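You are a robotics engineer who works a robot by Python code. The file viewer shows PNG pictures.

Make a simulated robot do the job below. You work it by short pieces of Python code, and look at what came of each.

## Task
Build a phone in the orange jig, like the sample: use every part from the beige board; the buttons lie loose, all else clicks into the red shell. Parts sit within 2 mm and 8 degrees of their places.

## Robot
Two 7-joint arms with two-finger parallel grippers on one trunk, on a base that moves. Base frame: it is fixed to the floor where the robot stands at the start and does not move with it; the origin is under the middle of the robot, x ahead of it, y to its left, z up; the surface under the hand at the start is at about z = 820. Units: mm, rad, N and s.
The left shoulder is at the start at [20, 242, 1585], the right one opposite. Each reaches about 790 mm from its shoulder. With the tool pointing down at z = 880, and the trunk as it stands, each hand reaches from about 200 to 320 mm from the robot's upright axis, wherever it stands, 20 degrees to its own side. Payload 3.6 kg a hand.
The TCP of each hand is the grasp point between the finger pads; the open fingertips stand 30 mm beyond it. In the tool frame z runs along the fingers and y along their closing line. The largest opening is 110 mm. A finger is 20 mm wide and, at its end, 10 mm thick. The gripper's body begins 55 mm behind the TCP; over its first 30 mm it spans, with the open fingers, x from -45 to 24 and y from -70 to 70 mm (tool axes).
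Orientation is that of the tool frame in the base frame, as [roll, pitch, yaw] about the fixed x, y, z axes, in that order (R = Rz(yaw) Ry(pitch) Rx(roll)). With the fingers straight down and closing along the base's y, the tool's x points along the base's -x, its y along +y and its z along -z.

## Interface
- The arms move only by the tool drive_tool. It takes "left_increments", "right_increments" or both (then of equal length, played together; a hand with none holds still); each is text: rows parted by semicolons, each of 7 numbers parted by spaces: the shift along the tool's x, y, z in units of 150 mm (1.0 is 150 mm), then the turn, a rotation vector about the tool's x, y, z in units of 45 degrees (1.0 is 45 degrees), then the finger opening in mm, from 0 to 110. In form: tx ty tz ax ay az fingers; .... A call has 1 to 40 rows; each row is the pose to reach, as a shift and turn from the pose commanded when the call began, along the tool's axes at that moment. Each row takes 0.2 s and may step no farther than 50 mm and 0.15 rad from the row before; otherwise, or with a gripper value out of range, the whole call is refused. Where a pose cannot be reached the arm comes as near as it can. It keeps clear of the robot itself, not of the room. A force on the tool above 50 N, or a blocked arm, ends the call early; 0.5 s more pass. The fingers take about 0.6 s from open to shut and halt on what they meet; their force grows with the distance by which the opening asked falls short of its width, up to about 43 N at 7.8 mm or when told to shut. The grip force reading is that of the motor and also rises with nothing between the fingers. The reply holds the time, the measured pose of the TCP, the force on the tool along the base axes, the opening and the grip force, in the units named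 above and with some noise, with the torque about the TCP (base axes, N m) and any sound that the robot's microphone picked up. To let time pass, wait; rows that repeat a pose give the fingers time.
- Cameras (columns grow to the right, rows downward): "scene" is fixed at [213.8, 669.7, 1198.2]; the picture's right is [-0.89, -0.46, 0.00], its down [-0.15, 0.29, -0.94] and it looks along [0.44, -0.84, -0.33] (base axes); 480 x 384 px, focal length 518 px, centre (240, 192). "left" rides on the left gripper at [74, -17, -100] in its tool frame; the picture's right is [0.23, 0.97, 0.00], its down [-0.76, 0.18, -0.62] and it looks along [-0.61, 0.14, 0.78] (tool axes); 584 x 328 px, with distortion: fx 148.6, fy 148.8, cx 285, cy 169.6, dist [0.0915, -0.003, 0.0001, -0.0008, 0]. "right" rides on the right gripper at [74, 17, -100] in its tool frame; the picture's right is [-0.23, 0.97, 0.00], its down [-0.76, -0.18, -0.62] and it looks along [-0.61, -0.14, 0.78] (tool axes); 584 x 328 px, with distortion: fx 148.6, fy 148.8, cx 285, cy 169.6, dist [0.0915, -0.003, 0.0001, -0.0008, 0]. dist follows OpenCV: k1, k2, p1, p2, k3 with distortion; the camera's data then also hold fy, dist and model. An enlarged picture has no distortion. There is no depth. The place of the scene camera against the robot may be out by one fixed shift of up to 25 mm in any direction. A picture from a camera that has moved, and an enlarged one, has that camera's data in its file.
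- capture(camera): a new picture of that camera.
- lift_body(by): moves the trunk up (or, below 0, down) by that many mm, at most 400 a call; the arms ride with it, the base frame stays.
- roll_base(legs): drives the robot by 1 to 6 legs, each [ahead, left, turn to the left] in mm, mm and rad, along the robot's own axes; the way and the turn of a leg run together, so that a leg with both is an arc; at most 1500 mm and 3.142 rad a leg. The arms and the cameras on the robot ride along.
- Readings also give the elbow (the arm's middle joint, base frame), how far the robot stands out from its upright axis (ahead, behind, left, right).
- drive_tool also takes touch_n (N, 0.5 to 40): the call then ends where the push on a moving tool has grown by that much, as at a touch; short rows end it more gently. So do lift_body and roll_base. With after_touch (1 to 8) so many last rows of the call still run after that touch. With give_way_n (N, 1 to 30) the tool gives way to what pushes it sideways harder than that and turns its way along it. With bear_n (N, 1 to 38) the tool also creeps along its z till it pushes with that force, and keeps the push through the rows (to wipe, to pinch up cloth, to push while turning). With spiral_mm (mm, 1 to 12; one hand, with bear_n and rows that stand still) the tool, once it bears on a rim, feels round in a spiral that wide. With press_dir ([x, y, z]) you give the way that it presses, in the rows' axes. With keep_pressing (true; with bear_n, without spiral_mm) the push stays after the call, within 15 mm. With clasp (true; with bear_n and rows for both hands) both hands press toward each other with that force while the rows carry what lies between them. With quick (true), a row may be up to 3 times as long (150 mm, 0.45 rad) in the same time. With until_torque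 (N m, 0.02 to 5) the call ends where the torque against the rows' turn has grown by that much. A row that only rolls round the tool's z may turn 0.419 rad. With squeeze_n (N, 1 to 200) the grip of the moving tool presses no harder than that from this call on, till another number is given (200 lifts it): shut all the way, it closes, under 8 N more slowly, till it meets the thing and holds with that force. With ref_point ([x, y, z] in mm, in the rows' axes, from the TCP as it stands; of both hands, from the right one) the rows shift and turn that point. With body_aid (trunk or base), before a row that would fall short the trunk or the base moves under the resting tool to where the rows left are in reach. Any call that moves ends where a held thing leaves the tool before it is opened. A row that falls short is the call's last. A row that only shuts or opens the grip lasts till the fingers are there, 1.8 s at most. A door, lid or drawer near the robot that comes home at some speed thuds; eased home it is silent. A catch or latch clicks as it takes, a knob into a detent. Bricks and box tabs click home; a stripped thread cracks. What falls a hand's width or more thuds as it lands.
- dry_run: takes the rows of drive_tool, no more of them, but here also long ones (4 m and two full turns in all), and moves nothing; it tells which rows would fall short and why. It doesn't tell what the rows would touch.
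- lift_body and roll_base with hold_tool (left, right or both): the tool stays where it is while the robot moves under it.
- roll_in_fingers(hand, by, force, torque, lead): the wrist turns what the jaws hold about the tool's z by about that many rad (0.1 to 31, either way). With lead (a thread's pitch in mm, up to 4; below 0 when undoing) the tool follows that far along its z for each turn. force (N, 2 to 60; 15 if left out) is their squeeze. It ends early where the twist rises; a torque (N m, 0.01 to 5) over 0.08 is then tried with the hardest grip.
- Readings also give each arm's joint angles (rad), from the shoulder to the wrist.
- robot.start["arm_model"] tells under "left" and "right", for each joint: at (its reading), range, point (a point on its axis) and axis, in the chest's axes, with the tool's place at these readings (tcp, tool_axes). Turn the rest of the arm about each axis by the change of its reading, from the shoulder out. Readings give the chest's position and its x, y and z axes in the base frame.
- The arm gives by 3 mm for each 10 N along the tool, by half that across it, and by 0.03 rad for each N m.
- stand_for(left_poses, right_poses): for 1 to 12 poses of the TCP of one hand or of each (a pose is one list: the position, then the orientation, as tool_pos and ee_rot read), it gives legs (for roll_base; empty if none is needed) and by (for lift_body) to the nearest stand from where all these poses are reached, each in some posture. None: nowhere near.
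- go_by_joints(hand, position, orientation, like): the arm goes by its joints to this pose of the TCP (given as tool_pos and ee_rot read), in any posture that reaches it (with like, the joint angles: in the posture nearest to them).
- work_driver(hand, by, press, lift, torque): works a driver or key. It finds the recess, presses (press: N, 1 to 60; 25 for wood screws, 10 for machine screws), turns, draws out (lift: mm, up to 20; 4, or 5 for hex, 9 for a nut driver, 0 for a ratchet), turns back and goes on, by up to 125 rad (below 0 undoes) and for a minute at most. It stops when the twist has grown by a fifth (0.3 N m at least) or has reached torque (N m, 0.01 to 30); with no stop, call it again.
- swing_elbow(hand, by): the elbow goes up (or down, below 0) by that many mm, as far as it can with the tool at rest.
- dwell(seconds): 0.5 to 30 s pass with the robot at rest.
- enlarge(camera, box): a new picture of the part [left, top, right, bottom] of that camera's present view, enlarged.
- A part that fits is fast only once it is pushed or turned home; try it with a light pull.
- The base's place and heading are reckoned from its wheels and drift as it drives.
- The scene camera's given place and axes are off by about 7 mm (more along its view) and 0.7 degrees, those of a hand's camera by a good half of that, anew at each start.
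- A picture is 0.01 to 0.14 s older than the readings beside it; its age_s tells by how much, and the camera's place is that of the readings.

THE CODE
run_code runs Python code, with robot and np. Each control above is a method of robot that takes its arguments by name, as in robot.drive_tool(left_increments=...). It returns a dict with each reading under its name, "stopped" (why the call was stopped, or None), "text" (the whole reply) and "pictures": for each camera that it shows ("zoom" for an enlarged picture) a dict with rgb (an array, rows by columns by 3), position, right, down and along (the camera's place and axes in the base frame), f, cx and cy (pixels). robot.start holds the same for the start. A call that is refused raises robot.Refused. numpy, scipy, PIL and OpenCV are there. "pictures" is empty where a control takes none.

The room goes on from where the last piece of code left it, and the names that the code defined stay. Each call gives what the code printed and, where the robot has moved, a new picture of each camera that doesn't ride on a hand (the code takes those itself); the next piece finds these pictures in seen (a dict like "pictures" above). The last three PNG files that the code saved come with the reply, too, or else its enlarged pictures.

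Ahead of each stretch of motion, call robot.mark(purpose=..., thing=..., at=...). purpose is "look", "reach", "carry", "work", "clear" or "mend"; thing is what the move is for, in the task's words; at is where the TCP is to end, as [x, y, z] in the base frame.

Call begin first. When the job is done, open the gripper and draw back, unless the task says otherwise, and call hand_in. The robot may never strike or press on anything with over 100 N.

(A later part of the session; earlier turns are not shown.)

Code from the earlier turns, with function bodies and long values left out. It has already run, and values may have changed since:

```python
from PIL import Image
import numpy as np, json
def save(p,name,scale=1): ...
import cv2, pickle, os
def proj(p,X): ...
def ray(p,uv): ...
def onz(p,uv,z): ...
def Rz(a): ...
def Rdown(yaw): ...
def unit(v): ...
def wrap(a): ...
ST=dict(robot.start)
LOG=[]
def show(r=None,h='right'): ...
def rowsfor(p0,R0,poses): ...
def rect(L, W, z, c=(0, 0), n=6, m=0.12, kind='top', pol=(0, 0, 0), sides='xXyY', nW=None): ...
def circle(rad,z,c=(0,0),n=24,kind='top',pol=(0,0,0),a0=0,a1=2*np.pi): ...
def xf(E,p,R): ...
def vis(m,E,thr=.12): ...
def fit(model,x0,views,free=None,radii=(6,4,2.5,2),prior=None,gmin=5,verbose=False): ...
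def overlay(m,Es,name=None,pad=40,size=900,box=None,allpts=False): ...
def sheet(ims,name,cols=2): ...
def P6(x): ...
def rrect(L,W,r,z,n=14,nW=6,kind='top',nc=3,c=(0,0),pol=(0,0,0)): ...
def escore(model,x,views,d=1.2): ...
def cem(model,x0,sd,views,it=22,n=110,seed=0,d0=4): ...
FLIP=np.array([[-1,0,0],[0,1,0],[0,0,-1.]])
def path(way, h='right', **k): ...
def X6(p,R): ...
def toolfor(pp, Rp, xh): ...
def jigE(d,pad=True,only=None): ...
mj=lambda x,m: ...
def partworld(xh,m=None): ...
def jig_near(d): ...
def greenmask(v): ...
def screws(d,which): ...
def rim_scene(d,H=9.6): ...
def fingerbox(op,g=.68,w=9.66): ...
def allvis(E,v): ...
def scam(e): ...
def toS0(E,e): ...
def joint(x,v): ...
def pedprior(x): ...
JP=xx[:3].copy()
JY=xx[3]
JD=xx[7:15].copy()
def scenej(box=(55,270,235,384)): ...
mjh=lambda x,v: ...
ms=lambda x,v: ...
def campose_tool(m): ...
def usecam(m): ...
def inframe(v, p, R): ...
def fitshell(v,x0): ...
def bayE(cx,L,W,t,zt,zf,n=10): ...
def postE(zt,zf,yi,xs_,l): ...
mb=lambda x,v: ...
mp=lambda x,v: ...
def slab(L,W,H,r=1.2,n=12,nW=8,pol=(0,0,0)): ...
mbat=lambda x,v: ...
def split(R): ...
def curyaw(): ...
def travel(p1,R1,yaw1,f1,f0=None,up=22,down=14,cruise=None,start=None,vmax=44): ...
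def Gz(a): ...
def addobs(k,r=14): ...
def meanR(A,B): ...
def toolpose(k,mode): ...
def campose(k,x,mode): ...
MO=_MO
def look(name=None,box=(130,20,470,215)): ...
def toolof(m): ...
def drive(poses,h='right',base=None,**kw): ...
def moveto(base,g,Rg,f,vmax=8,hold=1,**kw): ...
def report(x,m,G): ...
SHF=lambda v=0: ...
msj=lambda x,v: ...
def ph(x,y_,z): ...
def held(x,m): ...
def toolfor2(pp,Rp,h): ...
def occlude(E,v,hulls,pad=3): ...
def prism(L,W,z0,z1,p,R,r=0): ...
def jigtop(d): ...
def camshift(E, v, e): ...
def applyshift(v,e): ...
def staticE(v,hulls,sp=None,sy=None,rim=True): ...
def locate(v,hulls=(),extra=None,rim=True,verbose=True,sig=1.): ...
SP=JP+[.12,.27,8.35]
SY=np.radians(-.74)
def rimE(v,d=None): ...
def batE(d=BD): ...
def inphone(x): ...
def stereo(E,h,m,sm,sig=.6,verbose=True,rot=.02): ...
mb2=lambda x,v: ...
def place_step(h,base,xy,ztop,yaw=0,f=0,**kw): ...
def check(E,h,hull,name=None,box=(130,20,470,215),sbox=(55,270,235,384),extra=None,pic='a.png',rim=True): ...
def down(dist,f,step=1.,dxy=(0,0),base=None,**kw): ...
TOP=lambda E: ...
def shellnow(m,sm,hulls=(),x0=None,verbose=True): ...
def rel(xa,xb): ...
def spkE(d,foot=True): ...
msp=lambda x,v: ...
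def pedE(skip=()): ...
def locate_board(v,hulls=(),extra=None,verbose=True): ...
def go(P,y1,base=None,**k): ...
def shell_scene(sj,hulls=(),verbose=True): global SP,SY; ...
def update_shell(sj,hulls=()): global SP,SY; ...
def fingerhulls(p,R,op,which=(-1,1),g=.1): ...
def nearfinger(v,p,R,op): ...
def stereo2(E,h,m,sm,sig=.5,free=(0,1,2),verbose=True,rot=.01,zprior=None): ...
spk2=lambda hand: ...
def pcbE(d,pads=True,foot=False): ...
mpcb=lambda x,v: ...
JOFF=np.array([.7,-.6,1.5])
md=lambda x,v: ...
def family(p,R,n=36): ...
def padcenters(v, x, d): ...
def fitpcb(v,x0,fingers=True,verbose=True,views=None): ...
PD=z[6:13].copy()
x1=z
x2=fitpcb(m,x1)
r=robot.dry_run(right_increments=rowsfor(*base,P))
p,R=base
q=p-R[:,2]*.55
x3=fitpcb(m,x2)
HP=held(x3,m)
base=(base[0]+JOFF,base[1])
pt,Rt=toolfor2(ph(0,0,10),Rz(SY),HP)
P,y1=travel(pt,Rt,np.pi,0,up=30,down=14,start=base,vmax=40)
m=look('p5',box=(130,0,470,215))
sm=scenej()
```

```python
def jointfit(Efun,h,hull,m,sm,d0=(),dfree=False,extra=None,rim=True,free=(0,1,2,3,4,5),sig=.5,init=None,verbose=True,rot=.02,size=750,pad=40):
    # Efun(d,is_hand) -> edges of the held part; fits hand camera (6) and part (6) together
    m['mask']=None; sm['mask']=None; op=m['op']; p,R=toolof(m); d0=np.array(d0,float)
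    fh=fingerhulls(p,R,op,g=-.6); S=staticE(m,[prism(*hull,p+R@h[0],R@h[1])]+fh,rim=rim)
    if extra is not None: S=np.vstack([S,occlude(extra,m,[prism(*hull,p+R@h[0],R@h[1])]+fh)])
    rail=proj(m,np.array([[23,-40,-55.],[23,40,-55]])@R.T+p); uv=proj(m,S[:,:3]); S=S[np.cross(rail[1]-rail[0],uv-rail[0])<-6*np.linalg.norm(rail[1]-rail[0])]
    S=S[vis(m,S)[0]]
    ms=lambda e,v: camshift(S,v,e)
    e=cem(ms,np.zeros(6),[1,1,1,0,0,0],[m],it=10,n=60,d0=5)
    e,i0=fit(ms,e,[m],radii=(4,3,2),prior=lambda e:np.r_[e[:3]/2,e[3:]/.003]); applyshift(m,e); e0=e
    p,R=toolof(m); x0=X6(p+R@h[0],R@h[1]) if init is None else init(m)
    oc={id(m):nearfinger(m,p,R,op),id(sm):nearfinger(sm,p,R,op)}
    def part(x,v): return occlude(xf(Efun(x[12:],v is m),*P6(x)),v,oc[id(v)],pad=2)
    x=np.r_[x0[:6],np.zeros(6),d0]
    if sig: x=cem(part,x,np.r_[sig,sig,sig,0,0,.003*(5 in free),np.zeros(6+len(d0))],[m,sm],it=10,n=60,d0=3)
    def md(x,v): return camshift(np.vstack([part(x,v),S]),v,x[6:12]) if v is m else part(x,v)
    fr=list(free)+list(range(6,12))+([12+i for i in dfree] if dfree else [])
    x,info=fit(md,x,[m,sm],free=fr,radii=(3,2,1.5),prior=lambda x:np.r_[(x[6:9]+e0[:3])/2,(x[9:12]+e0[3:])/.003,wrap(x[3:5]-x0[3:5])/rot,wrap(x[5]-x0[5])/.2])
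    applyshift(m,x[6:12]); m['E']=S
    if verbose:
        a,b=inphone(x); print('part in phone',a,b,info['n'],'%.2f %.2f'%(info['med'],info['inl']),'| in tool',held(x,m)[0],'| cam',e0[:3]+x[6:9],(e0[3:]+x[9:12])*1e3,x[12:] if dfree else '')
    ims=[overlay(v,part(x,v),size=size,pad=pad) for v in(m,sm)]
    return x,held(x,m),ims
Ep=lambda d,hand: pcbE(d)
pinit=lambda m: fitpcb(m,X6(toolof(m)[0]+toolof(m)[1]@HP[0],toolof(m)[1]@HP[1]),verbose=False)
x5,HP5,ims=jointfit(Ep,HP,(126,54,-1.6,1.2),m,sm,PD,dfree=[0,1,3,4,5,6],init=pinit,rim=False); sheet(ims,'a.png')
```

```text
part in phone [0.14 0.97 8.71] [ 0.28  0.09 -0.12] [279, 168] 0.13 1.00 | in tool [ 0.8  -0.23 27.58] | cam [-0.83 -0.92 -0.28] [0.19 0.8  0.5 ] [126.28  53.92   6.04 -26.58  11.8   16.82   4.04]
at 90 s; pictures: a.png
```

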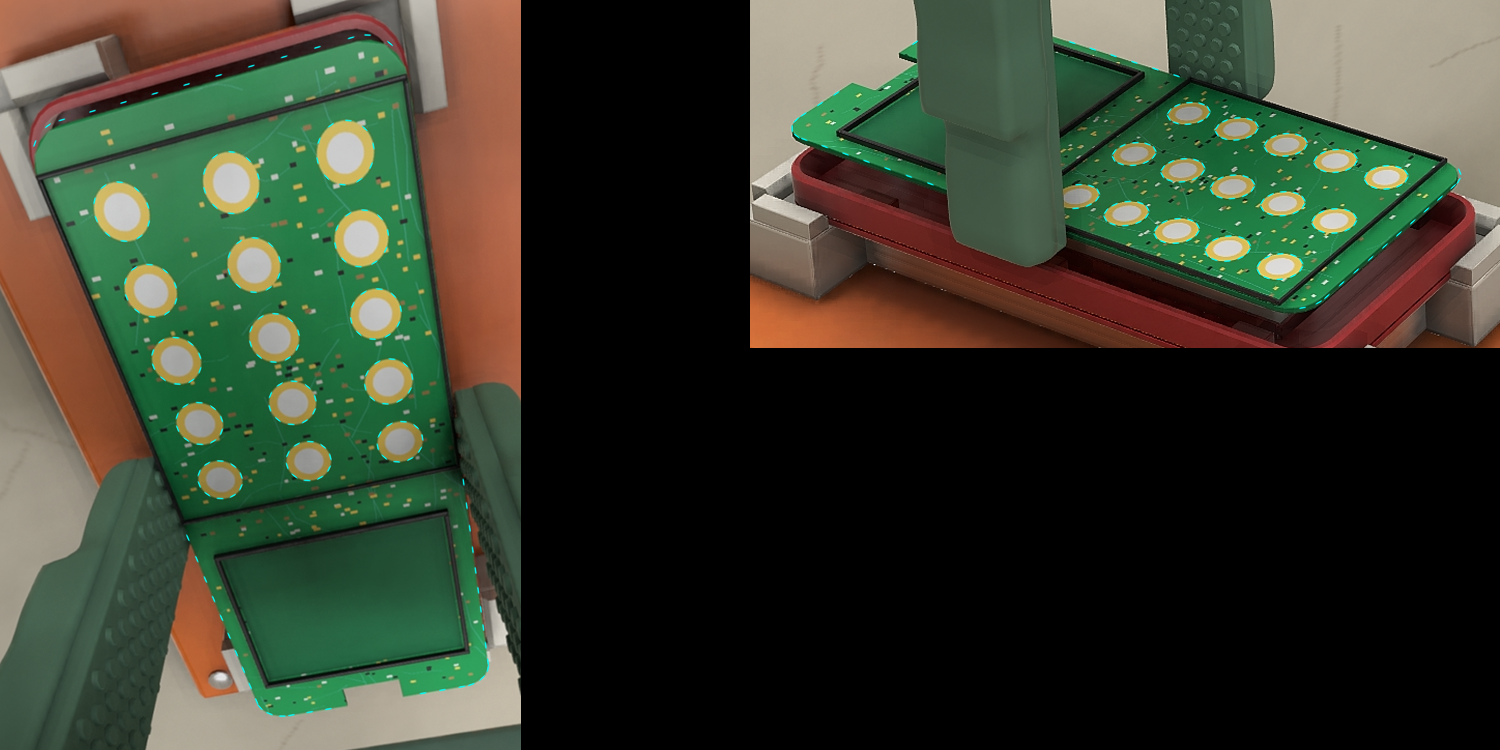

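```python
def pcbE(d,pads=True):
    L,W,r,cx,px,py,pr=d
    o=rrect(L,W,r,0,n=22,nW=14,nc=3,pol=(1,-1,.3))
    o=o[~((o[:,0]>L/2-1)&(abs(o[:,1])<8))]
    o=o[~((abs(o[:,1])>W/2-.6)&(o[:,0]<5)&(o[:,0]>-60))]
    return np.vstack([o]+[circle(pr,0,(cx+px*i,py*j),n=10,pol=(-1,-.3,-.3)) for i in range(-2,3) for j in(-1,0,1)])
PD=np.array([125.5,53.8,6,-26.55,11.8,16.8,4.03])
Ep=lambda d,hand: pcbE(d)
def Ep(d,hand):
    E=pcbE(d)
    if not hand: E=E[(E[:,12]<0)|((np.c_[E[:,4],-E[:,3]]@np.array([-.66,.75]))<0)]
    return E
x5,HP5,ims=jointfit(Ep,HP5,(126,54,-1.6,1.2),m,sm,PD,dfree=[0,1,3,4,5,6],rim=False); PD=x5[12:].copy()
HP=HP5; dep=30-HP[0][2]; print('depth',dep)
place_step(HP,toolof(m),(0,0),dep+.9,vmax=4); show()
m=look('p6',box=(130,0,470,215)); sm=scenej()
x6,HP,ims2=jointfit(Ep,HP,(126,54,-1.6,1.2),m,sm,PD,init=pinit,rim=False)
sheet([overlay(m,[xf(pcbE(PD),*P6(x6))[:60],xf(rrect(126.8,54.7,6.5,0,nW=12),SP,Rz(SY))],size=1000,pad=20),sm['rgb'][100:520,150:950]],'a.png')
```

```text
part in phone [0.35 0.98 8.72] [ 0.3   0.06 -0.1 ] [300, 159] 0.13 1.00 | in tool [ 0.58 -0.23 27.57] | cam [ 0.02 -0.01  0.02] [0.05 0.16 0.06] [125.74  53.86   6.   -26.79  11.8   16.82   4.04]
depth 2.4282514073612305
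t 91.4 stop None pos [570.7, 264.2, 884.0] rot [3.141, -0.003, 3.126] F [0.8, 0.5, 0.3] M [-0.03, -0.01, 0.01] open 53.6 gf 12.0 q [1.126, 0.124, -1.796, 1.131, 1.597, -1.332, 2.152] elb [592.4, 5.0, 1207.7]
   > right joints allow a turn about the tool's z of: [0.873, -5.061]
   > stops so far: 1
part in phone [ 0.81 -0.2   3.4 ] [-0.37  0.25 -0.09] [309, 159] 0.14 1.00 | in tool [ 0.6  -0.22 27.53] | cam [-0.9  -0.84 -0.06] [ 1.36 -0.25  1.14]
at 91 s; pictures: scene, a.png
```

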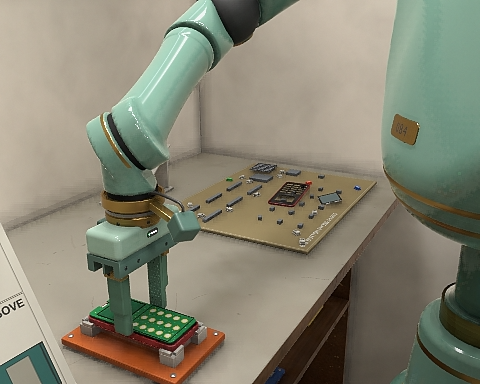

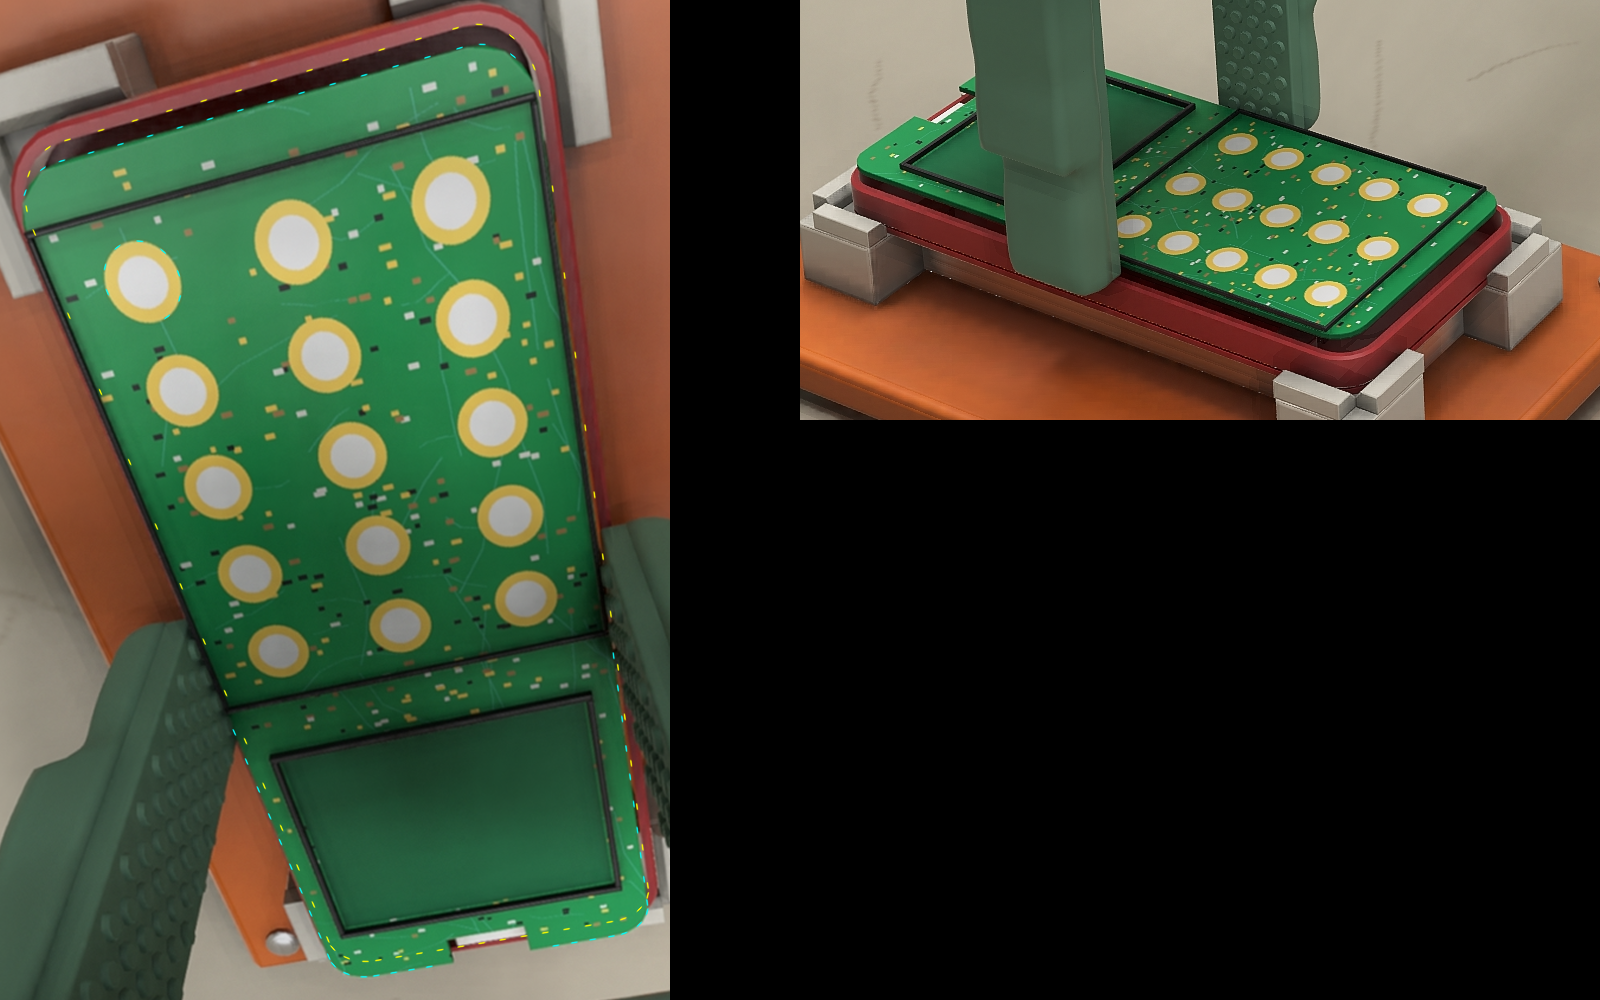

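```python
def nudge(m,d,f=0,hold=1,dyaw=0,n=1,**kw):
    p,R=toolof(m); q=p+Rz(SY)@np.array(d,float); R2=Rz(dyaw)@R
    P=[(p+(q-p)*i/n,R2,f) for i in range(1,n+1)]
    return drive(P+[P[-1]]*hold,base=(p,R),**kw)
nudge(m,[-.8,.2,-.6],dyaw=np.radians(.09)); show()
m=look('p7',box=(130,0,470,215)); sm=scenej()
x7,HP,ims=jointfit(Ep,HP,(126,54,-1.6,1.2),m,sm,PD,init=pinit,rim=False)
Image.fromarray(sm['rgb'][100:520,150:950]).save('a.png')
```

```text
t 91.9 stop None pos [570.2, 264.0, 883.9] rot [3.141, -0.001, 3.126] F [0.8, 0.9, 0.8] M [-0.05, -0.04, 0.02] open 53.6 gf 12.1 q [1.126, 0.124, -1.796, 1.134, 1.595, -1.332, 2.155] elb [592.4, 5.0, 1207.7]
   > right joints allow a turn about the tool's z of: [0.873, -5.061]
   > stops so far: 1
part in phone [ 0.26 -0.38  3.39] [-0.36  0.19 -0.06] [297, 159] 0.12 1.00 | in tool [ 0.6  -0.21 27.53] | cam [-0.38 -0.99 -0.12] [ 1.33 -0.48  2.11]
at 92 s; pictures: scene, a.png
```

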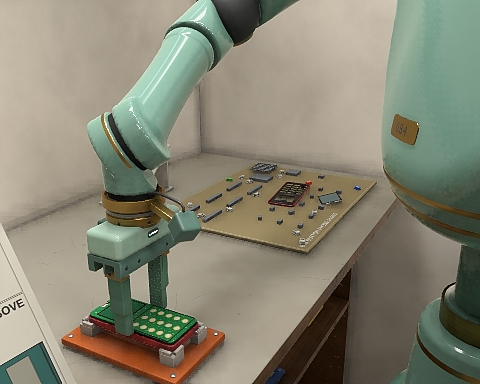

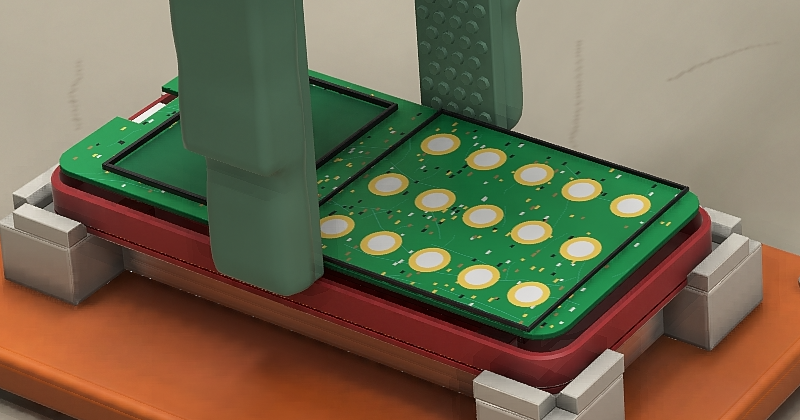

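```python
nudge(m,[-.1,.35,.25],hold=2); show()
m=look('p8',box=(130,0,470,215)); sm=scenej()
x8,HP,ims=jointfit(Ep,HP,(126,54,-1.6,1.2),m,sm,PD,init=pinit,rim=False)
def tiny(): Image.fromarray(np.zeros((8,8,3),np.uint8)).save('a.png')
tiny()
```

```text
t 92.6 stop None pos [569.1, 265.7, 884.8] rot [3.141, -0.001, 3.126] F [-0.1, -0.5, 1.0] M [-0.03, -0.02, 0.02] open 53.6 gf 11.9 q [1.126, 0.12, -1.796, 1.133, 1.595, -1.333, 2.157] elb [592.4, 5.0, 1207.7]
   > right joints allow a turn about the tool's z of: [0.873, -5.061]
   > stops so far: 1
part in phone [-0.88  0.03  3.33] [-0.43  0.19 -0.03] [315, 159] 0.13 1.00 | in tool [ 0.59 -0.22 27.55] | cam [-0.73 -1.43 -0.32] [-0.13 -0.97  2.69]
at 93 s; pictures: scene, a.png
```

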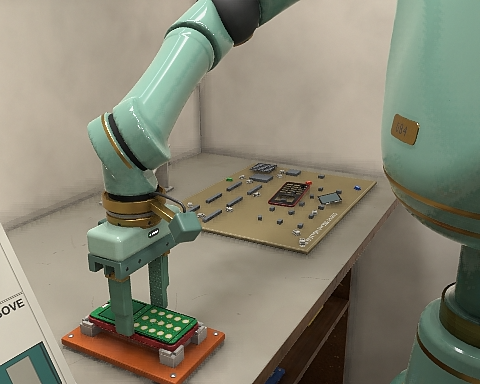

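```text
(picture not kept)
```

```python
nudge(m,[.75,0,.1],hold=5); show()
m=look('p9',box=(130,0,470,215)); sm=scenej()
x9,HP,ims=jointfit(Ep,HP,(126,54,-1.6,1.2),m,sm,PD,init=pinit,rim=False); tiny()
```

```text
t 93.9 stop None pos [569.2, 265.0, 883.5] rot [3.141, -0.003, 3.126] F [-0.7, 1.1, 1.1] M [-0.04, 0.04, 0.0] open 53.6 gf 12.2 q [1.124, 0.119, -1.794, 1.126, 1.599, -1.333, 2.152] elb [592.1, 7.0, 1208.1]
   > right joints allow a turn about the tool's z of: [0.873, -5.061]
   > stops so far: 1
part in phone [-0.21  0.74  3.35] [-0.42  0.26 -0.09] [305, 159] 0.13 1.00 | in tool [ 0.62 -0.21 27.5 ] | cam [-0.47 -0.8  -0.45] [ 0.45 -0.63  1.98]
at 94 s; pictures: scene, a.png
```

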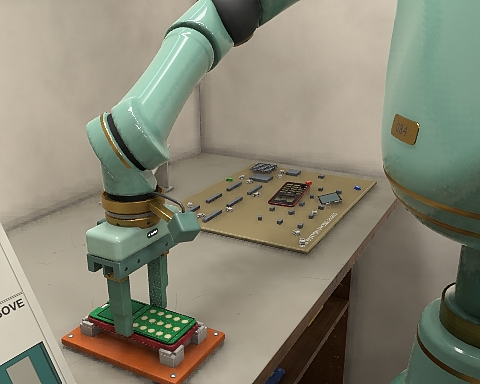

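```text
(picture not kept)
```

```python
def shell_under(m,sm,hulls,verbose=True):
    # shell pose from its outer wall: the dark seam and rim in the scene view, the rim in the hand view
    global SP,SY
    def md(x,v):
        p=np.array([x[0],x[1],SP[2]]); R=Rz(x[2])
        if v is m: E=np.vstack([rrect(126.8,54.7,6.5,0,n=20,nW=14,nc=4,pol=(1,.3,.3))])
        else: E=rim_scene([130.1,58,1.66,8.2,0])
        return occlude(xf(E,p,R),v,hulls)
    x,info=fit(md,[SP[0],SP[1],SY],[m,sm],radii=(3,2,1.5),prior=lambda x:np.r_[(x[:2]-SP[:2])/.5,(x[2]-SY)/.005])
    if verbose: print('shell moved',Rz(-SY)@np.r_[x[:2]-SP[:2],0],'%.2f'%np.degrees(x[2]-SY),info['n'],'%.2f'%info['med'])
    return x
xs_=shell_under(m,sm,[prism(126,54,-1.6,1.2,*P6(x9),6)]+fingerhulls(*toolof(m),53.6))
d=Rz(-SY)@np.r_[xs_[:2]-x9[:2],0]; print(d)
nudge(m,[d[0],d[1],.2],hold=6); show()
m=look('p10',box=(130,0,470,215)); sm=scenej()
x10,HP,ims=jointfit(Ep,HP,(126,54,-1.6,1.2),m,sm,PD,init=pinit,rim=False); tiny()
xs_=shell_under(m,sm,[prism(126,54,-1.6,1.2,*P6(x10),6)]+fingerhulls(*toolof(m),53.6)); print('board in shell',Rz(-SY)@np.r_[x10[:2]-xs_[:2],0],np.degrees(x10[5]-xs_[2]))
```

```text
shell moved [-0.08  0.44  0.  ] 0.09 [8, 23] 0.10
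[ 0.13 -0.3   0.  ]
t 95.4 stop None pos [570.5, 264.9, 883.8] rot [3.141, -0.003, 3.126] F [0.1, 1.4, 1.0] M [-0.07, 0.03, -0.04] open 53.4 gf 11.5 q [1.124, 0.122, -1.794, 1.129, 1.597, -1.333, 2.152] elb [592.4, 9.7, 1205.5]
   > right joints allow a turn about the tool's z of: [0.873, -5.061]
   > stops so far: 1
part in phone [0.37 0.17 3.34] [-0.38  0.25 -0.1 ] [307, 158] 0.14 0.99 | in tool [ 0.61 -0.21 27.52] | cam [-0.39 -0.83  0.6 ] [ 1.05 -0.43  1.1 ] 
shell moved [-0.25 -0.04  0.  ] 0.17 [1, 34] 0.07
board in shell [0.62 0.21 0.  ] -0.2651228416424574
at 95 s; pictures: scene, a.png
```

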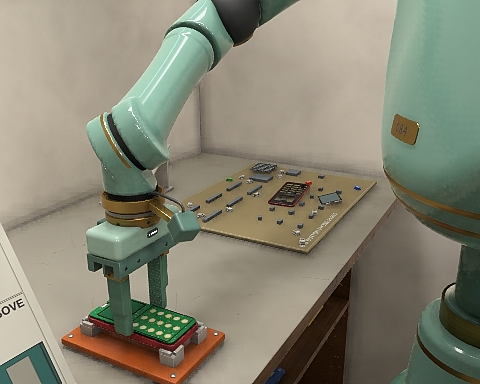

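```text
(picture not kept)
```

```python
hulls=[prism(126,54,-1.6,0,*P6(x10),6)]+fingerhulls(*toolof(m),53.6)
def md(x,v):
    p=np.array([x[0],x[1],SP[2]]); R=Rz(x[2])
    if v is m: E=np.vstack([rrect(126.8,54.7,6.5,0,n=30,nW=20,nc=6,pol=(1,.3,.3)),rrect(129.6,57.6,8,0,n=30,nW=20,nc=6,pol=(0,1,.8))])
    else: E=rim_scene([130.1,58,1.66,8.2,0])
    return occlude(xf(E,p,R),v,hulls,pad=2)
x=cem(md,[SP[0],SP[1],SY],[.4,.4,.002],[m,sm],it=10,n=60,d0=4)
x,info=fit(md,x,[m,sm],radii=(3,2,1.5),verbose=True); print(Rz(-JY)@np.r_[x[:2]-JP[:2],0],np.degrees(x[2]-JY),'old',Rz(-JY)@(SP-JP),np.degrees(SY-JY))
print('board in shell',Rz(-SY)@np.r_[x10[:2]-x[:2],0],np.degrees(x10[5]-x[2]))
c=proj(m,ph(-58,0,0))[0].astype(int)
A=overlay(m,md(x,m),size=1200,box=(c[0]-260,c[1]-110,c[0]+260,c[1]+150))
sheet([A,overlay(sm,md(x,sm),size=1200,pad=20)],'a.png',1)
```

```text
[569.95 263.94  -0.01] {'n': array([32, 37]), 'med': np.float64(0.26), 'inl': np.float64(0.99), 'sd': array([0.02, 0.02, 0.  ])}
[ 0.52 -0.25  0.  ] -0.022785492674303704 old [-0.24 -0.24  8.35] -0.13561306524565112
board in shell [-0.39  0.17  0.  ] -0.2087242876413007
at 95 s; pictures: a.png
```

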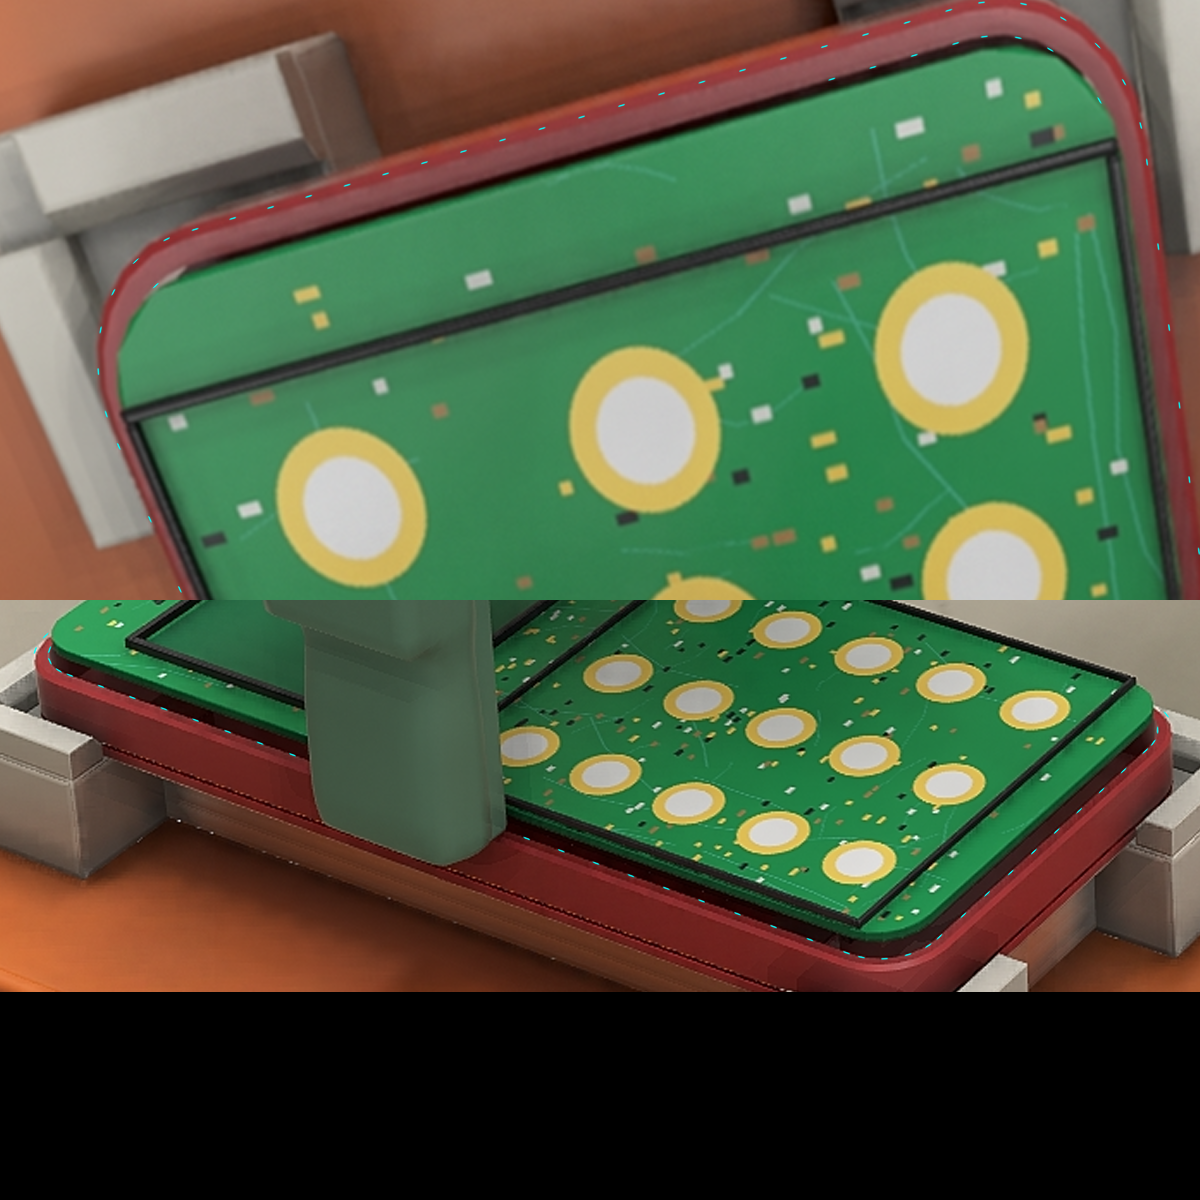

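```python
SP=np.r_[x[0]-.2,x[1],SP[2]]; SY=x[2]
p,R=toolof(m)
drive([(p,R,59)],base=(p,R)); show()
m=look('p11',box=(130,0,470,215)); sm=scenej(); p,R=toolof(m)
h=(R.T@(ph(0,0,.9)-p),R.T@Rz(SY))
pinit2=lambda m: fitpcb(m,X6(ph(0,0,.9),Rz(SY)),verbose=False)
x11,_,ims=jointfit(Ep,h,(126,54,-1.6,1.2),m,sm,PD,init=pinit2,rim=False,rot=.05)
sheet([m['rgb'][150:1000,650:1350],sm['rgb'][100:520,150:950]],'a.png')
```

```text
t 96.0 stop None pos [570.7, 265.0, 883.3] rot [3.139, 0.0, 3.136] F [0.2, -0.8, -0.4] M [0.01, -0.02, -0.03] open 59.2 gf 0.1 q [1.124, 0.12, -1.794, 1.126, 1.597, -1.333, 2.142] elb [588.5, 10.3, 1208.4]
   > right joints allow a turn about the tool's z of: [0.873, -5.061]
   > stops so far: 1
part in phone [-0.3   0.19  1.07] [0.2  0.19 0.14] [318, 163] 0.15 0.97 | in tool [ 0.9  -0.34 29.26] | cam [-0.39 -0.68  0.06] [0.26 0.82 0.25]
at 96 s; pictures: scene, a.png
```

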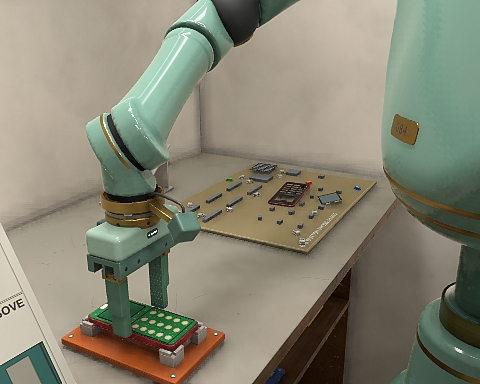

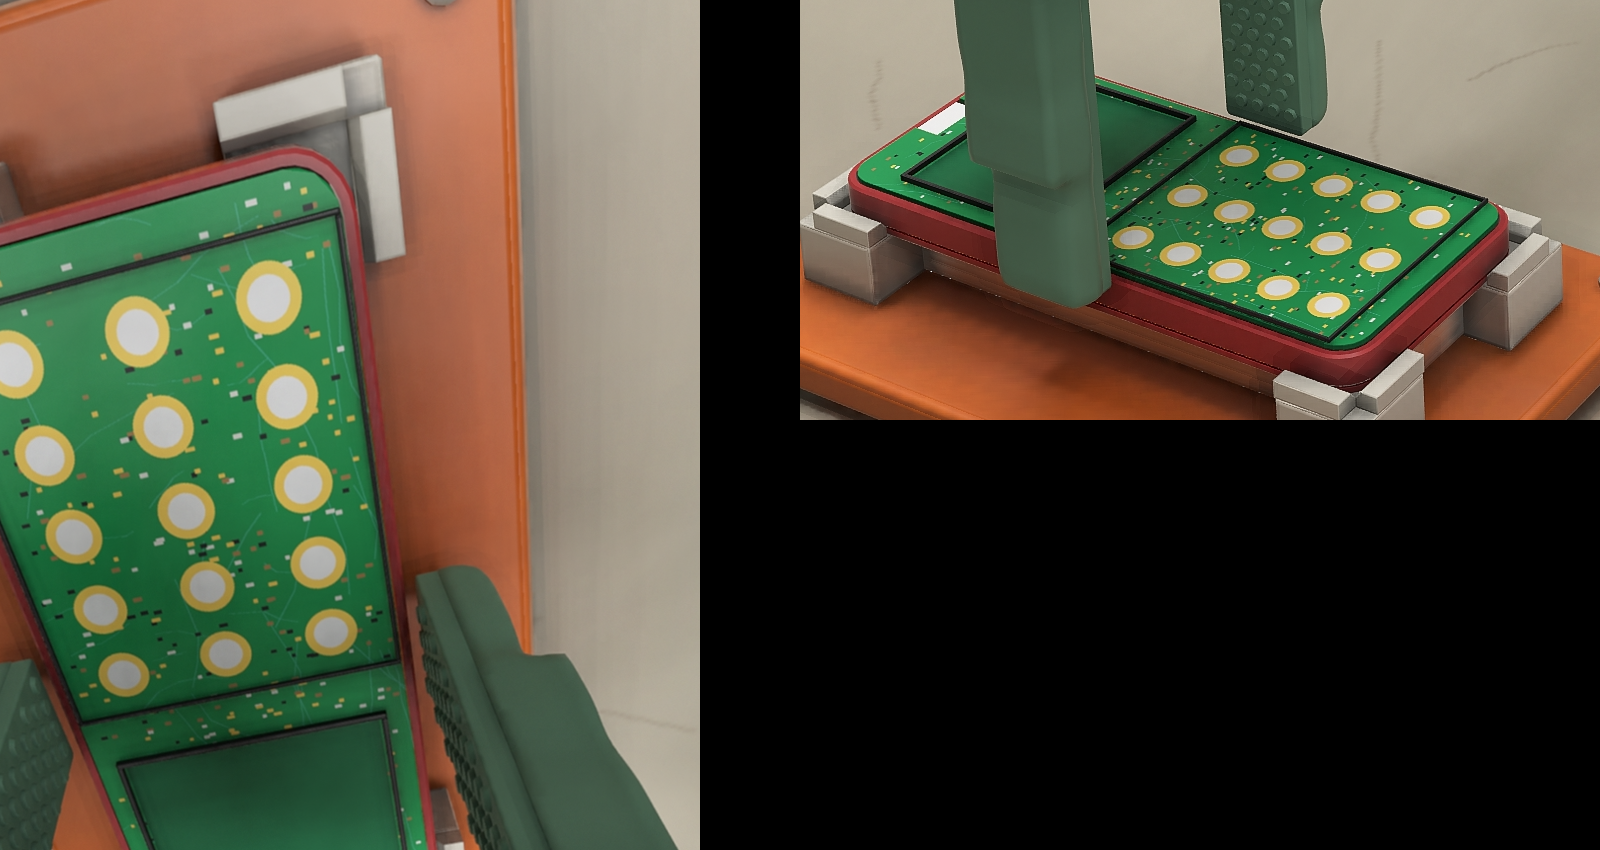

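```python
TIPC=30.9
def press_at(base,xy,zcontact,f,touch=12,lift=4,depth=9,f0=None,yaw=None,step=.8):
    p,R=base; c=ph(xy[0],xy[1],zcontact+TIPC); R2=R if yaw is None else Rdown(yaw)
    f0=ST['right_cmd_open'] if f0 is None else f0
    hi=max(p[2]+lift,c[2]+3)
    P=path([([p[0],p[1],hi],R,f0),([c[0],c[1],hi],R2,f),(c+[0,0,2],R2,f)],start=base,vmax=14,round_mm=0,ramp=1)
    k=[i for i,r in enumerate(P) if r[2]==f]
    if abs(f-f0)>25 and k: P=P[:k[0]+1]+[P[k[0]]]+P[k[0]+1:]
    drive(P,base=base,squeeze_n=200)
    down(2+depth,f,step,base=(c+[0,0,2],R2),touch_n=touch); show()
robot.mark(purpose='work',thing='circuit board',at=ph(0,0,1.2+TIPC).round(1).tolist())
press_at(toolof(m),(0,0),2.3,8,touch=14,lift=5)
m=look('p12',box=(130,0,470,215)); sm=scenej(); p,R=toolof(m)
h=(R.T@(ph(0,0,0)-p),R.T@Rz(SY))
pinit2=lambda m: fitpcb(m,X6(ph(0,0,.2),Rz(SY)),verbose=False)
x12,_,ims=jointfit(Ep,h,(126,54,-1.6,1.2),m,sm,PD,init=pinit2,rim=False,rot=.05); print('tip in phone',Rz(-SY)@(toolof(m)[0]-SP)-[0,0,30])
sheet([sm['rgb'][100:520,150:950]],'a.png',1)
```

```text
t 100.3 stop stopped in row 14 (right hand): the force on the tool changed by as much as was asked; the commanded pose now lies on the row's line, as far along as the tool got pos [568.7, 264.2, 885.6] rot [3.137, 0.002, 3.136] F [0.5, -0.5, 1.1] M [-0.01, 0.0, -0.05] open 7.3 gf 0.3 q [1.145, 0.122, -1.822, 1.141, 1.613, -1.316, 2.15] elb [594.3, 10.5, 1212.2]
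   > right joints allow a turn about the tool's z of: [0.873, -5.061]
   > stops so far: 1
   > stopped in row 14 (right hand): the force on the tool changed by as much as was asked; the commanded pose now lies on the row's line, as far along as the tool got
part in phone [ 1.74  3.97 -0.61] [-0.06  0.26  1.32] [111, 18] 0.18 0.94 | in tool [ 2.04 -0.17 31.58] | cam [ 4.54  4.17 -0.87] [-0.35  0.25 -4.87] 
tip in phone [3.79 4.02 0.98]
at 100 s; pictures: scene, a.png
```

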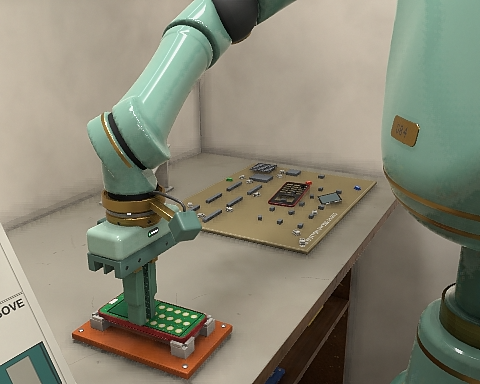

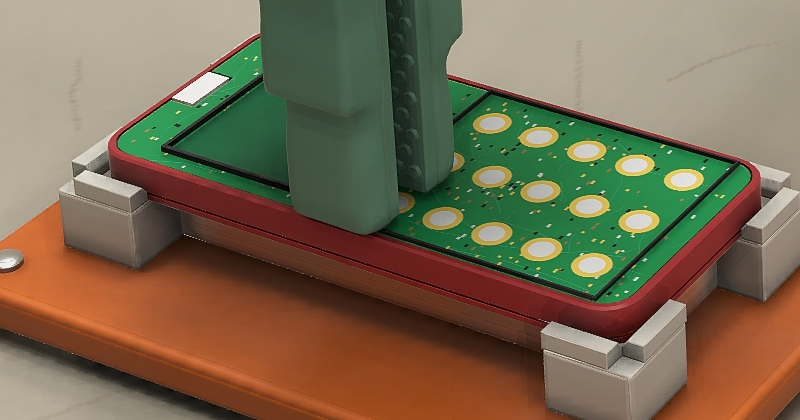

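```python
for l in LOG[-3:]: print(l['time_s'],l.get('heard'),l['stopped'],l['right_tool_pos'],l['right_force'],l['right_opening'])
sm=scenej((55,270,255,384)); sm['mask']=None
JP0,JY0=JP.copy(),JY
def jigscene(x,v):
    p=np.array([x[0],x[1],JP[2]]); R=Rz(x[2])
    return occlude(xf(jigtop(JD),p,R),v,[prism(130,58,0,11,p,R,8)])
best=max(((escore(jigscene,[JP[0]+dx,JP[1]+dy,JY+a],[sm],2.5),dx,dy,a) for dx in np.arange(-8,8.1,1) for dy in np.arange(-24,-4,1) for a in(-.04,-.02,0,.02,.04)))
print(best)
x=cem(jigscene,[JP[0]+best[1],JP[1]+best[2],JY+best[3]],[.6,.6,.008],[sm],it=12,n=60,d0=3)
x,info=fit(jigscene,x,[sm],radii=(3,2,1.5),verbose=True); print(x[:2]-JP[:2],np.degrees(x[2]-JY))
overlay(sm,jigscene(x,sm),'a.png',size=1300,pad=40); xjn=x
```

```text
96.0 None None [570.7, 265.0, 883.3] [0.2, -0.8, -0.4] 59.2
97.1 snap None [569.2, 264.0, 888.7] [0.4, -0.5, -0.2] 7.3
100.3 None stopped in row 14 (right hand): the force on the tool changed by as much as was asked; the commanded pose now lies on the row's line, as far along as the tool got [568.7, 264.2, 885.6] [0.5, -0.5, 1.1] 7.3
(np.float64(7.847983090096606), np.float64(-1.0), np.int64(-17), 0.02)
[568.16 247.38   0.02] {'n': array([99]), 'med': np.float64(0.24), 'inl': np.float64(1.0), 'sd': array([0.03, 0.03, 0.  ])}
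[ -1.28 -16.81] 1.6473901149518277
at 100 s; pictures: a.png
```

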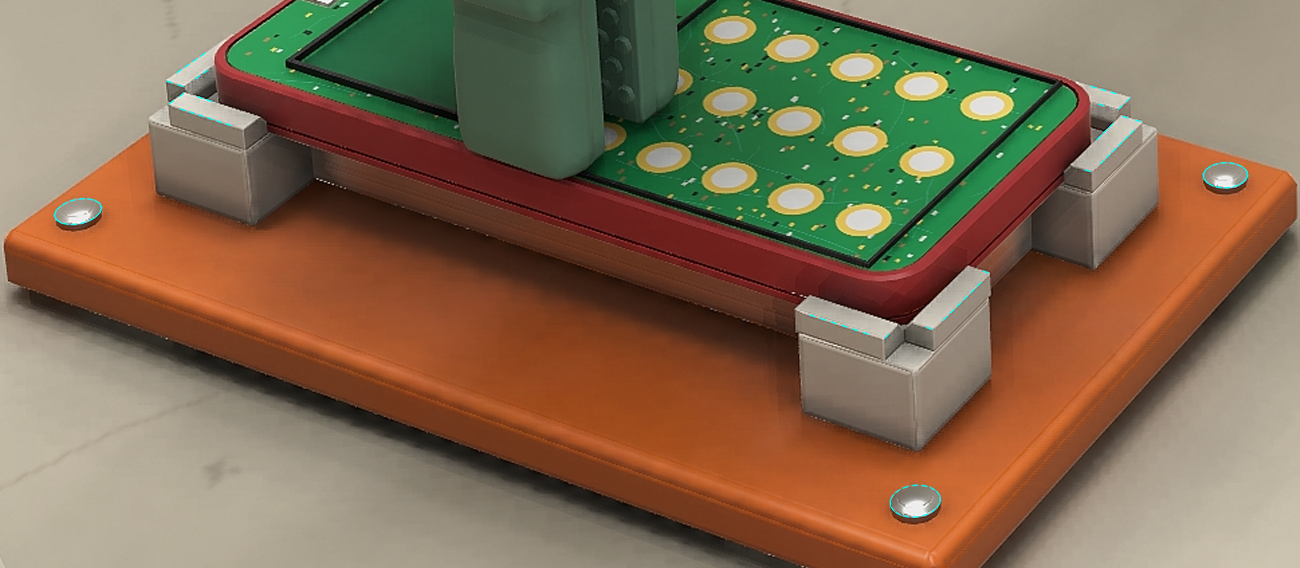

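```python
# bias of this scene fit, taken from the earlier picture with the jig at its known place
x0_,_=fit(jigscene,[JP0[0],JP0[1],JY0],[MO['shell_in_jig']],radii=(3,2,1.5)); JB=np.r_[JP0[:2],JY0]-x0_; print(JB)
xn=xjn+JB; JP=np.r_[xn[:2],JP0[2]]; JY=xn[2]; SP=JP+[0,0,8.35]; SY=JY
m=look('p13',box=(130,0,470,215)); p,R=toolof(m)
h=(R.T@(ph(0,0,0)-p),R.T@Rz(SY))
pinit2=lambda m: fitpcb(m,X6(ph(0,0,0),Rz(SY)),verbose=True)
x13,_,ims=jointfit(Ep,h,(126,54,-1.6,1.2),m,sm,PD,init=pinit2,rim=False,rot=.05); print('tip in phone',Rz(-SY)@(toolof(m)[0]-SP)-[0,0,30])
def mdS(x,v):
    p,R=P6(x); E=rrect(129.6,57.6,8,0,n=30,nW=20,nc=6,kind='sil',pol=(0,1,.8))
    E=np.vstack([E,rrect(126.8,54.7,6.5,0,n=30,nW=20,nc=6,pol=(1,.2,.2))])
    return occlude(xf(E,p,R),v,fingerhulls(*toolof(m),7.3))
xs_,info=fit(mdS,np.r_[x13[:2],SP[2],0,0,x13[5]],[m,sm],radii=(3,2,1.5)); print('shell',inphone(xs_),info['n'],info['med']); print('board in shell',rel(x13,xs_))
sheet([overlay(m,mdS(xs_,m),size=800),overlay(sm,mdS(xs_,sm),size=800)],'a.png')
```

```text
[-0.01  0.01  0.  ]
13 [567.97 247.36 852.8 ] [ 0.12 -0.12  1.01] [144] 0.12 0.98
part in phone [-0.18  0.02 -0.13] [ 0.1  -0.01  0.04] [240, 147] 0.13 1.00 | in tool [  1.57 -17.01  31.64] | cam [ 0.51  0.05 -0.23] [-0.02  0.61  1.24] 
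tip in phone [ 1.78 16.86  1.58]
shell (array([ 0.1 , -0.11, -0.1 ]), array([ 0.02,  0.12, -0.1 ])) [78, 130] 0.3023360929944621
board in shell (array([-0.28,  0.13, -0.03]), array([ 0.07, -0.12,  0.14]))
at 100 s; pictures: a.png
```

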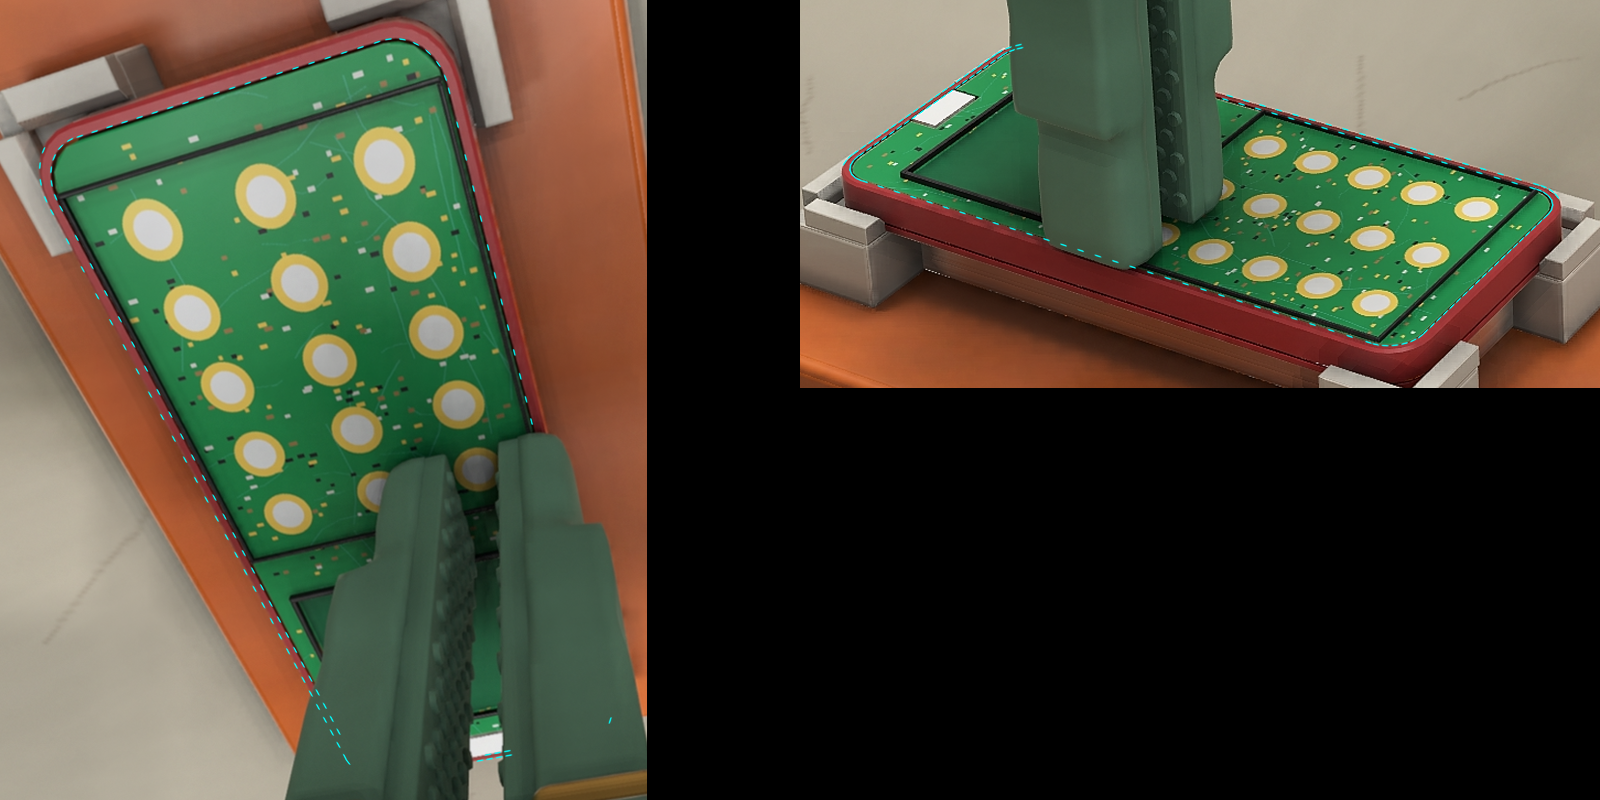

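```python
SP=x13[:3].copy(); SY=x13[5]
def frameE(cx,L,W,t,h,n=12,cy=0):
    D_=(.3,1,.5); B_=(-.3,-1,-.5)
    return np.vstack([rect(L+2*t,W+2*t,h,(cx,cy),n=n,m=.1,kind='sil',pol=D_),rect(L,W,h,(cx,cy),n=n,m=.1,kind='foot',pol=B_),
                      rect(L+2*t,W+2*t,0,(cx,cy),n=n,m=.1,kind='foot',pol=D_),rect(L,W,0,(cx,cy),n=n,m=.1,kind='infoot',pol=B_)])
FVW=[inframe(MO['p2'],*P6(x1)),inframe(MO['p13'],*P6(x13)),inframe(sm,*P6(x13)),inframe(MO['p5'],*P6(x5))]
def mfr(x,v):
    K=frameE(x[4],x[5],x[6],.7,x[7]); K=K[abs(K[:,3])<.5] if True else K
    return np.vstack([frameE(x[0],x[1],x[2],.7,x[3]),K])
z=cem(mfr,[32.5,38.8,44.8,1.2,-26.8,60.6,52.4,1.0],[.6,.6,.6,.2,.4,.6,0,.2],FVW,it=16,n=80,d0=3)
z,info=fit(mfr,z,FVW,free=[0,1,2,3,4,5,7],radii=(2.5,2,1.5),verbose=True); FR=z
A=overlay(FVW[0],mfr(z,0),size=800)
def dispE(d):
    L,W,H,l,w,ox,oy=d
    return np.vstack([rect(L,W,0,n=12,m=1.5,pol=(1,1,1)),rect(l,w,0,(ox,oy),n=12,m=1.5,pol=(-1,-1,-1)),rect(L,W,-H,n=12,m=1.5,kind='foot')])
mdisp=lambda x,v: xf(dispE(x[6:13]),*P6(x))
DV=[MO[k] for k in('start','sceneB','v2','v3')]
for v in DV: v['mask']=None
def tri(obs):
    A=np.zeros((3,3)); b=np.zeros(3)
    for v,uv in obs:
        d=ray(v,uv)[0]; M=np.eye(3)-np.outer(d,d); A+=M; b+=M@v['position']
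    return np.linalg.solve(A,b)
def screenquad(v,c):
    u=proj(v,c)[0].astype(int); f=cv2.GaussianBlur(v['rgb'],(0,0),1).astype(int); k=((f[...,1]>f[...,0]+8)&(f[...,2]>f[...,0]+8)&(f[...,1]>70)).astype(np.uint8)
    n,lab=cv2.connectedComponents(k); cn=max(cv2.findContours((lab==lab[u[1],u[0]]).astype(np.uint8),cv2.RETR_EXTERNAL,cv2.CHAIN_APPROX_NONE)[0],key=len)
    q=cv2.approxPolyDP(cn,.04*cv2.arcLength(cn,True),True)[:,0].astype(float); X=onz(v,q,835); a=np.arctan2(X[:,1]-c[1],X[:,0]-c[0]); return q[np.argsort((a+np.pi/4)%(2*np.pi))]
qs=[screenquad(v,np.array([527,-308,835.])) for v in DV[:2]]
Cn=np.array([tri([(v,q[i]) for v,q in zip(DV,qs)]) for i in range(4)]); print(Cn,np.linalg.norm(Cn-np.roll(Cn,1,0),axis=1))
sheet([A],'a.png',1)
```

```text
[ 31.77  37.8   45.09   1.39 -26.69  60.81  52.4    0.68] {'n': array([106,  30,  70, 108]), 'med': np.float64(0.31), 'inl': np.float64(0.94), 'sd': array([0.03, 0.04, 0.04, 0.03, 0.02, 0.03, 0.05])}
[[ 549.59 -306.09  833.95]
 [ 533.05 -282.98  830.36]
 [ 503.44 -303.65  837.55]
 [ 520.52 -327.09  840.68]] [36.49 28.65 36.82 29.17]
at 100 s; pictures: a.png
```

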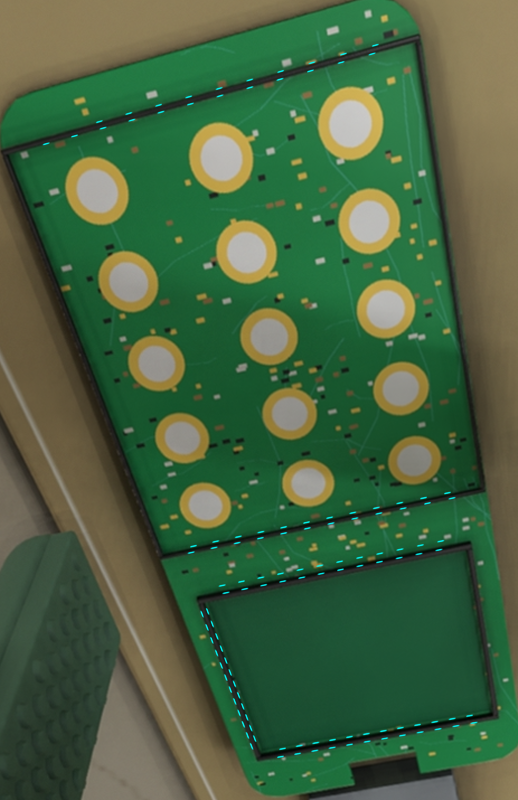

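```python
c=Cn.mean(0); ey=unit(Cn[0]-Cn[3]+Cn[1]-Cn[2]); ex=unit(Cn[0]-Cn[1]+Cn[3]-Cn[2]); ex=unit(ex-ey*(ex@ey)); Rd=np.c_[ex,ey,np.cross(ex,ey)]; print(Rd[:,2])
xd=np.r_[X6(c,Rd),36,44,3,30,38,0,0]
xd=cem(mdisp,xd,[.4,.4,.4,.01,.01,.01,.6,.6,.3,.4,.4,0,0],DV,it=16,n=100,d0=3)
xd,info=fit(mdisp,xd,DV,radii=(3,2,1.5),verbose=True); print(np.degrees(xd[3:6]))
sheet([overlay(v,mdisp(xd,v),size=500,pad=15) for v in DV],'a.png')
```

```text
[0.09 0.2  0.98]
[ 526.65 -304.98  835.77   -0.2    -0.14   -0.95   35.8    43.88    2.83   30.19   38.14   -0.08   -0.06] {'n': array([108, 119,  97, 119]), 'med': np.float64(0.17), 'inl': np.float64(1.0), 'sd': array([0.02, 0.02, 0.02, 0.  , 0.  , 0.  , 0.06, 0.03, 0.06, 0.05, 0.03, 0.03, 0.02])}
[-11.65  -7.83 -54.19]
at 100 s; pictures: a.png
```

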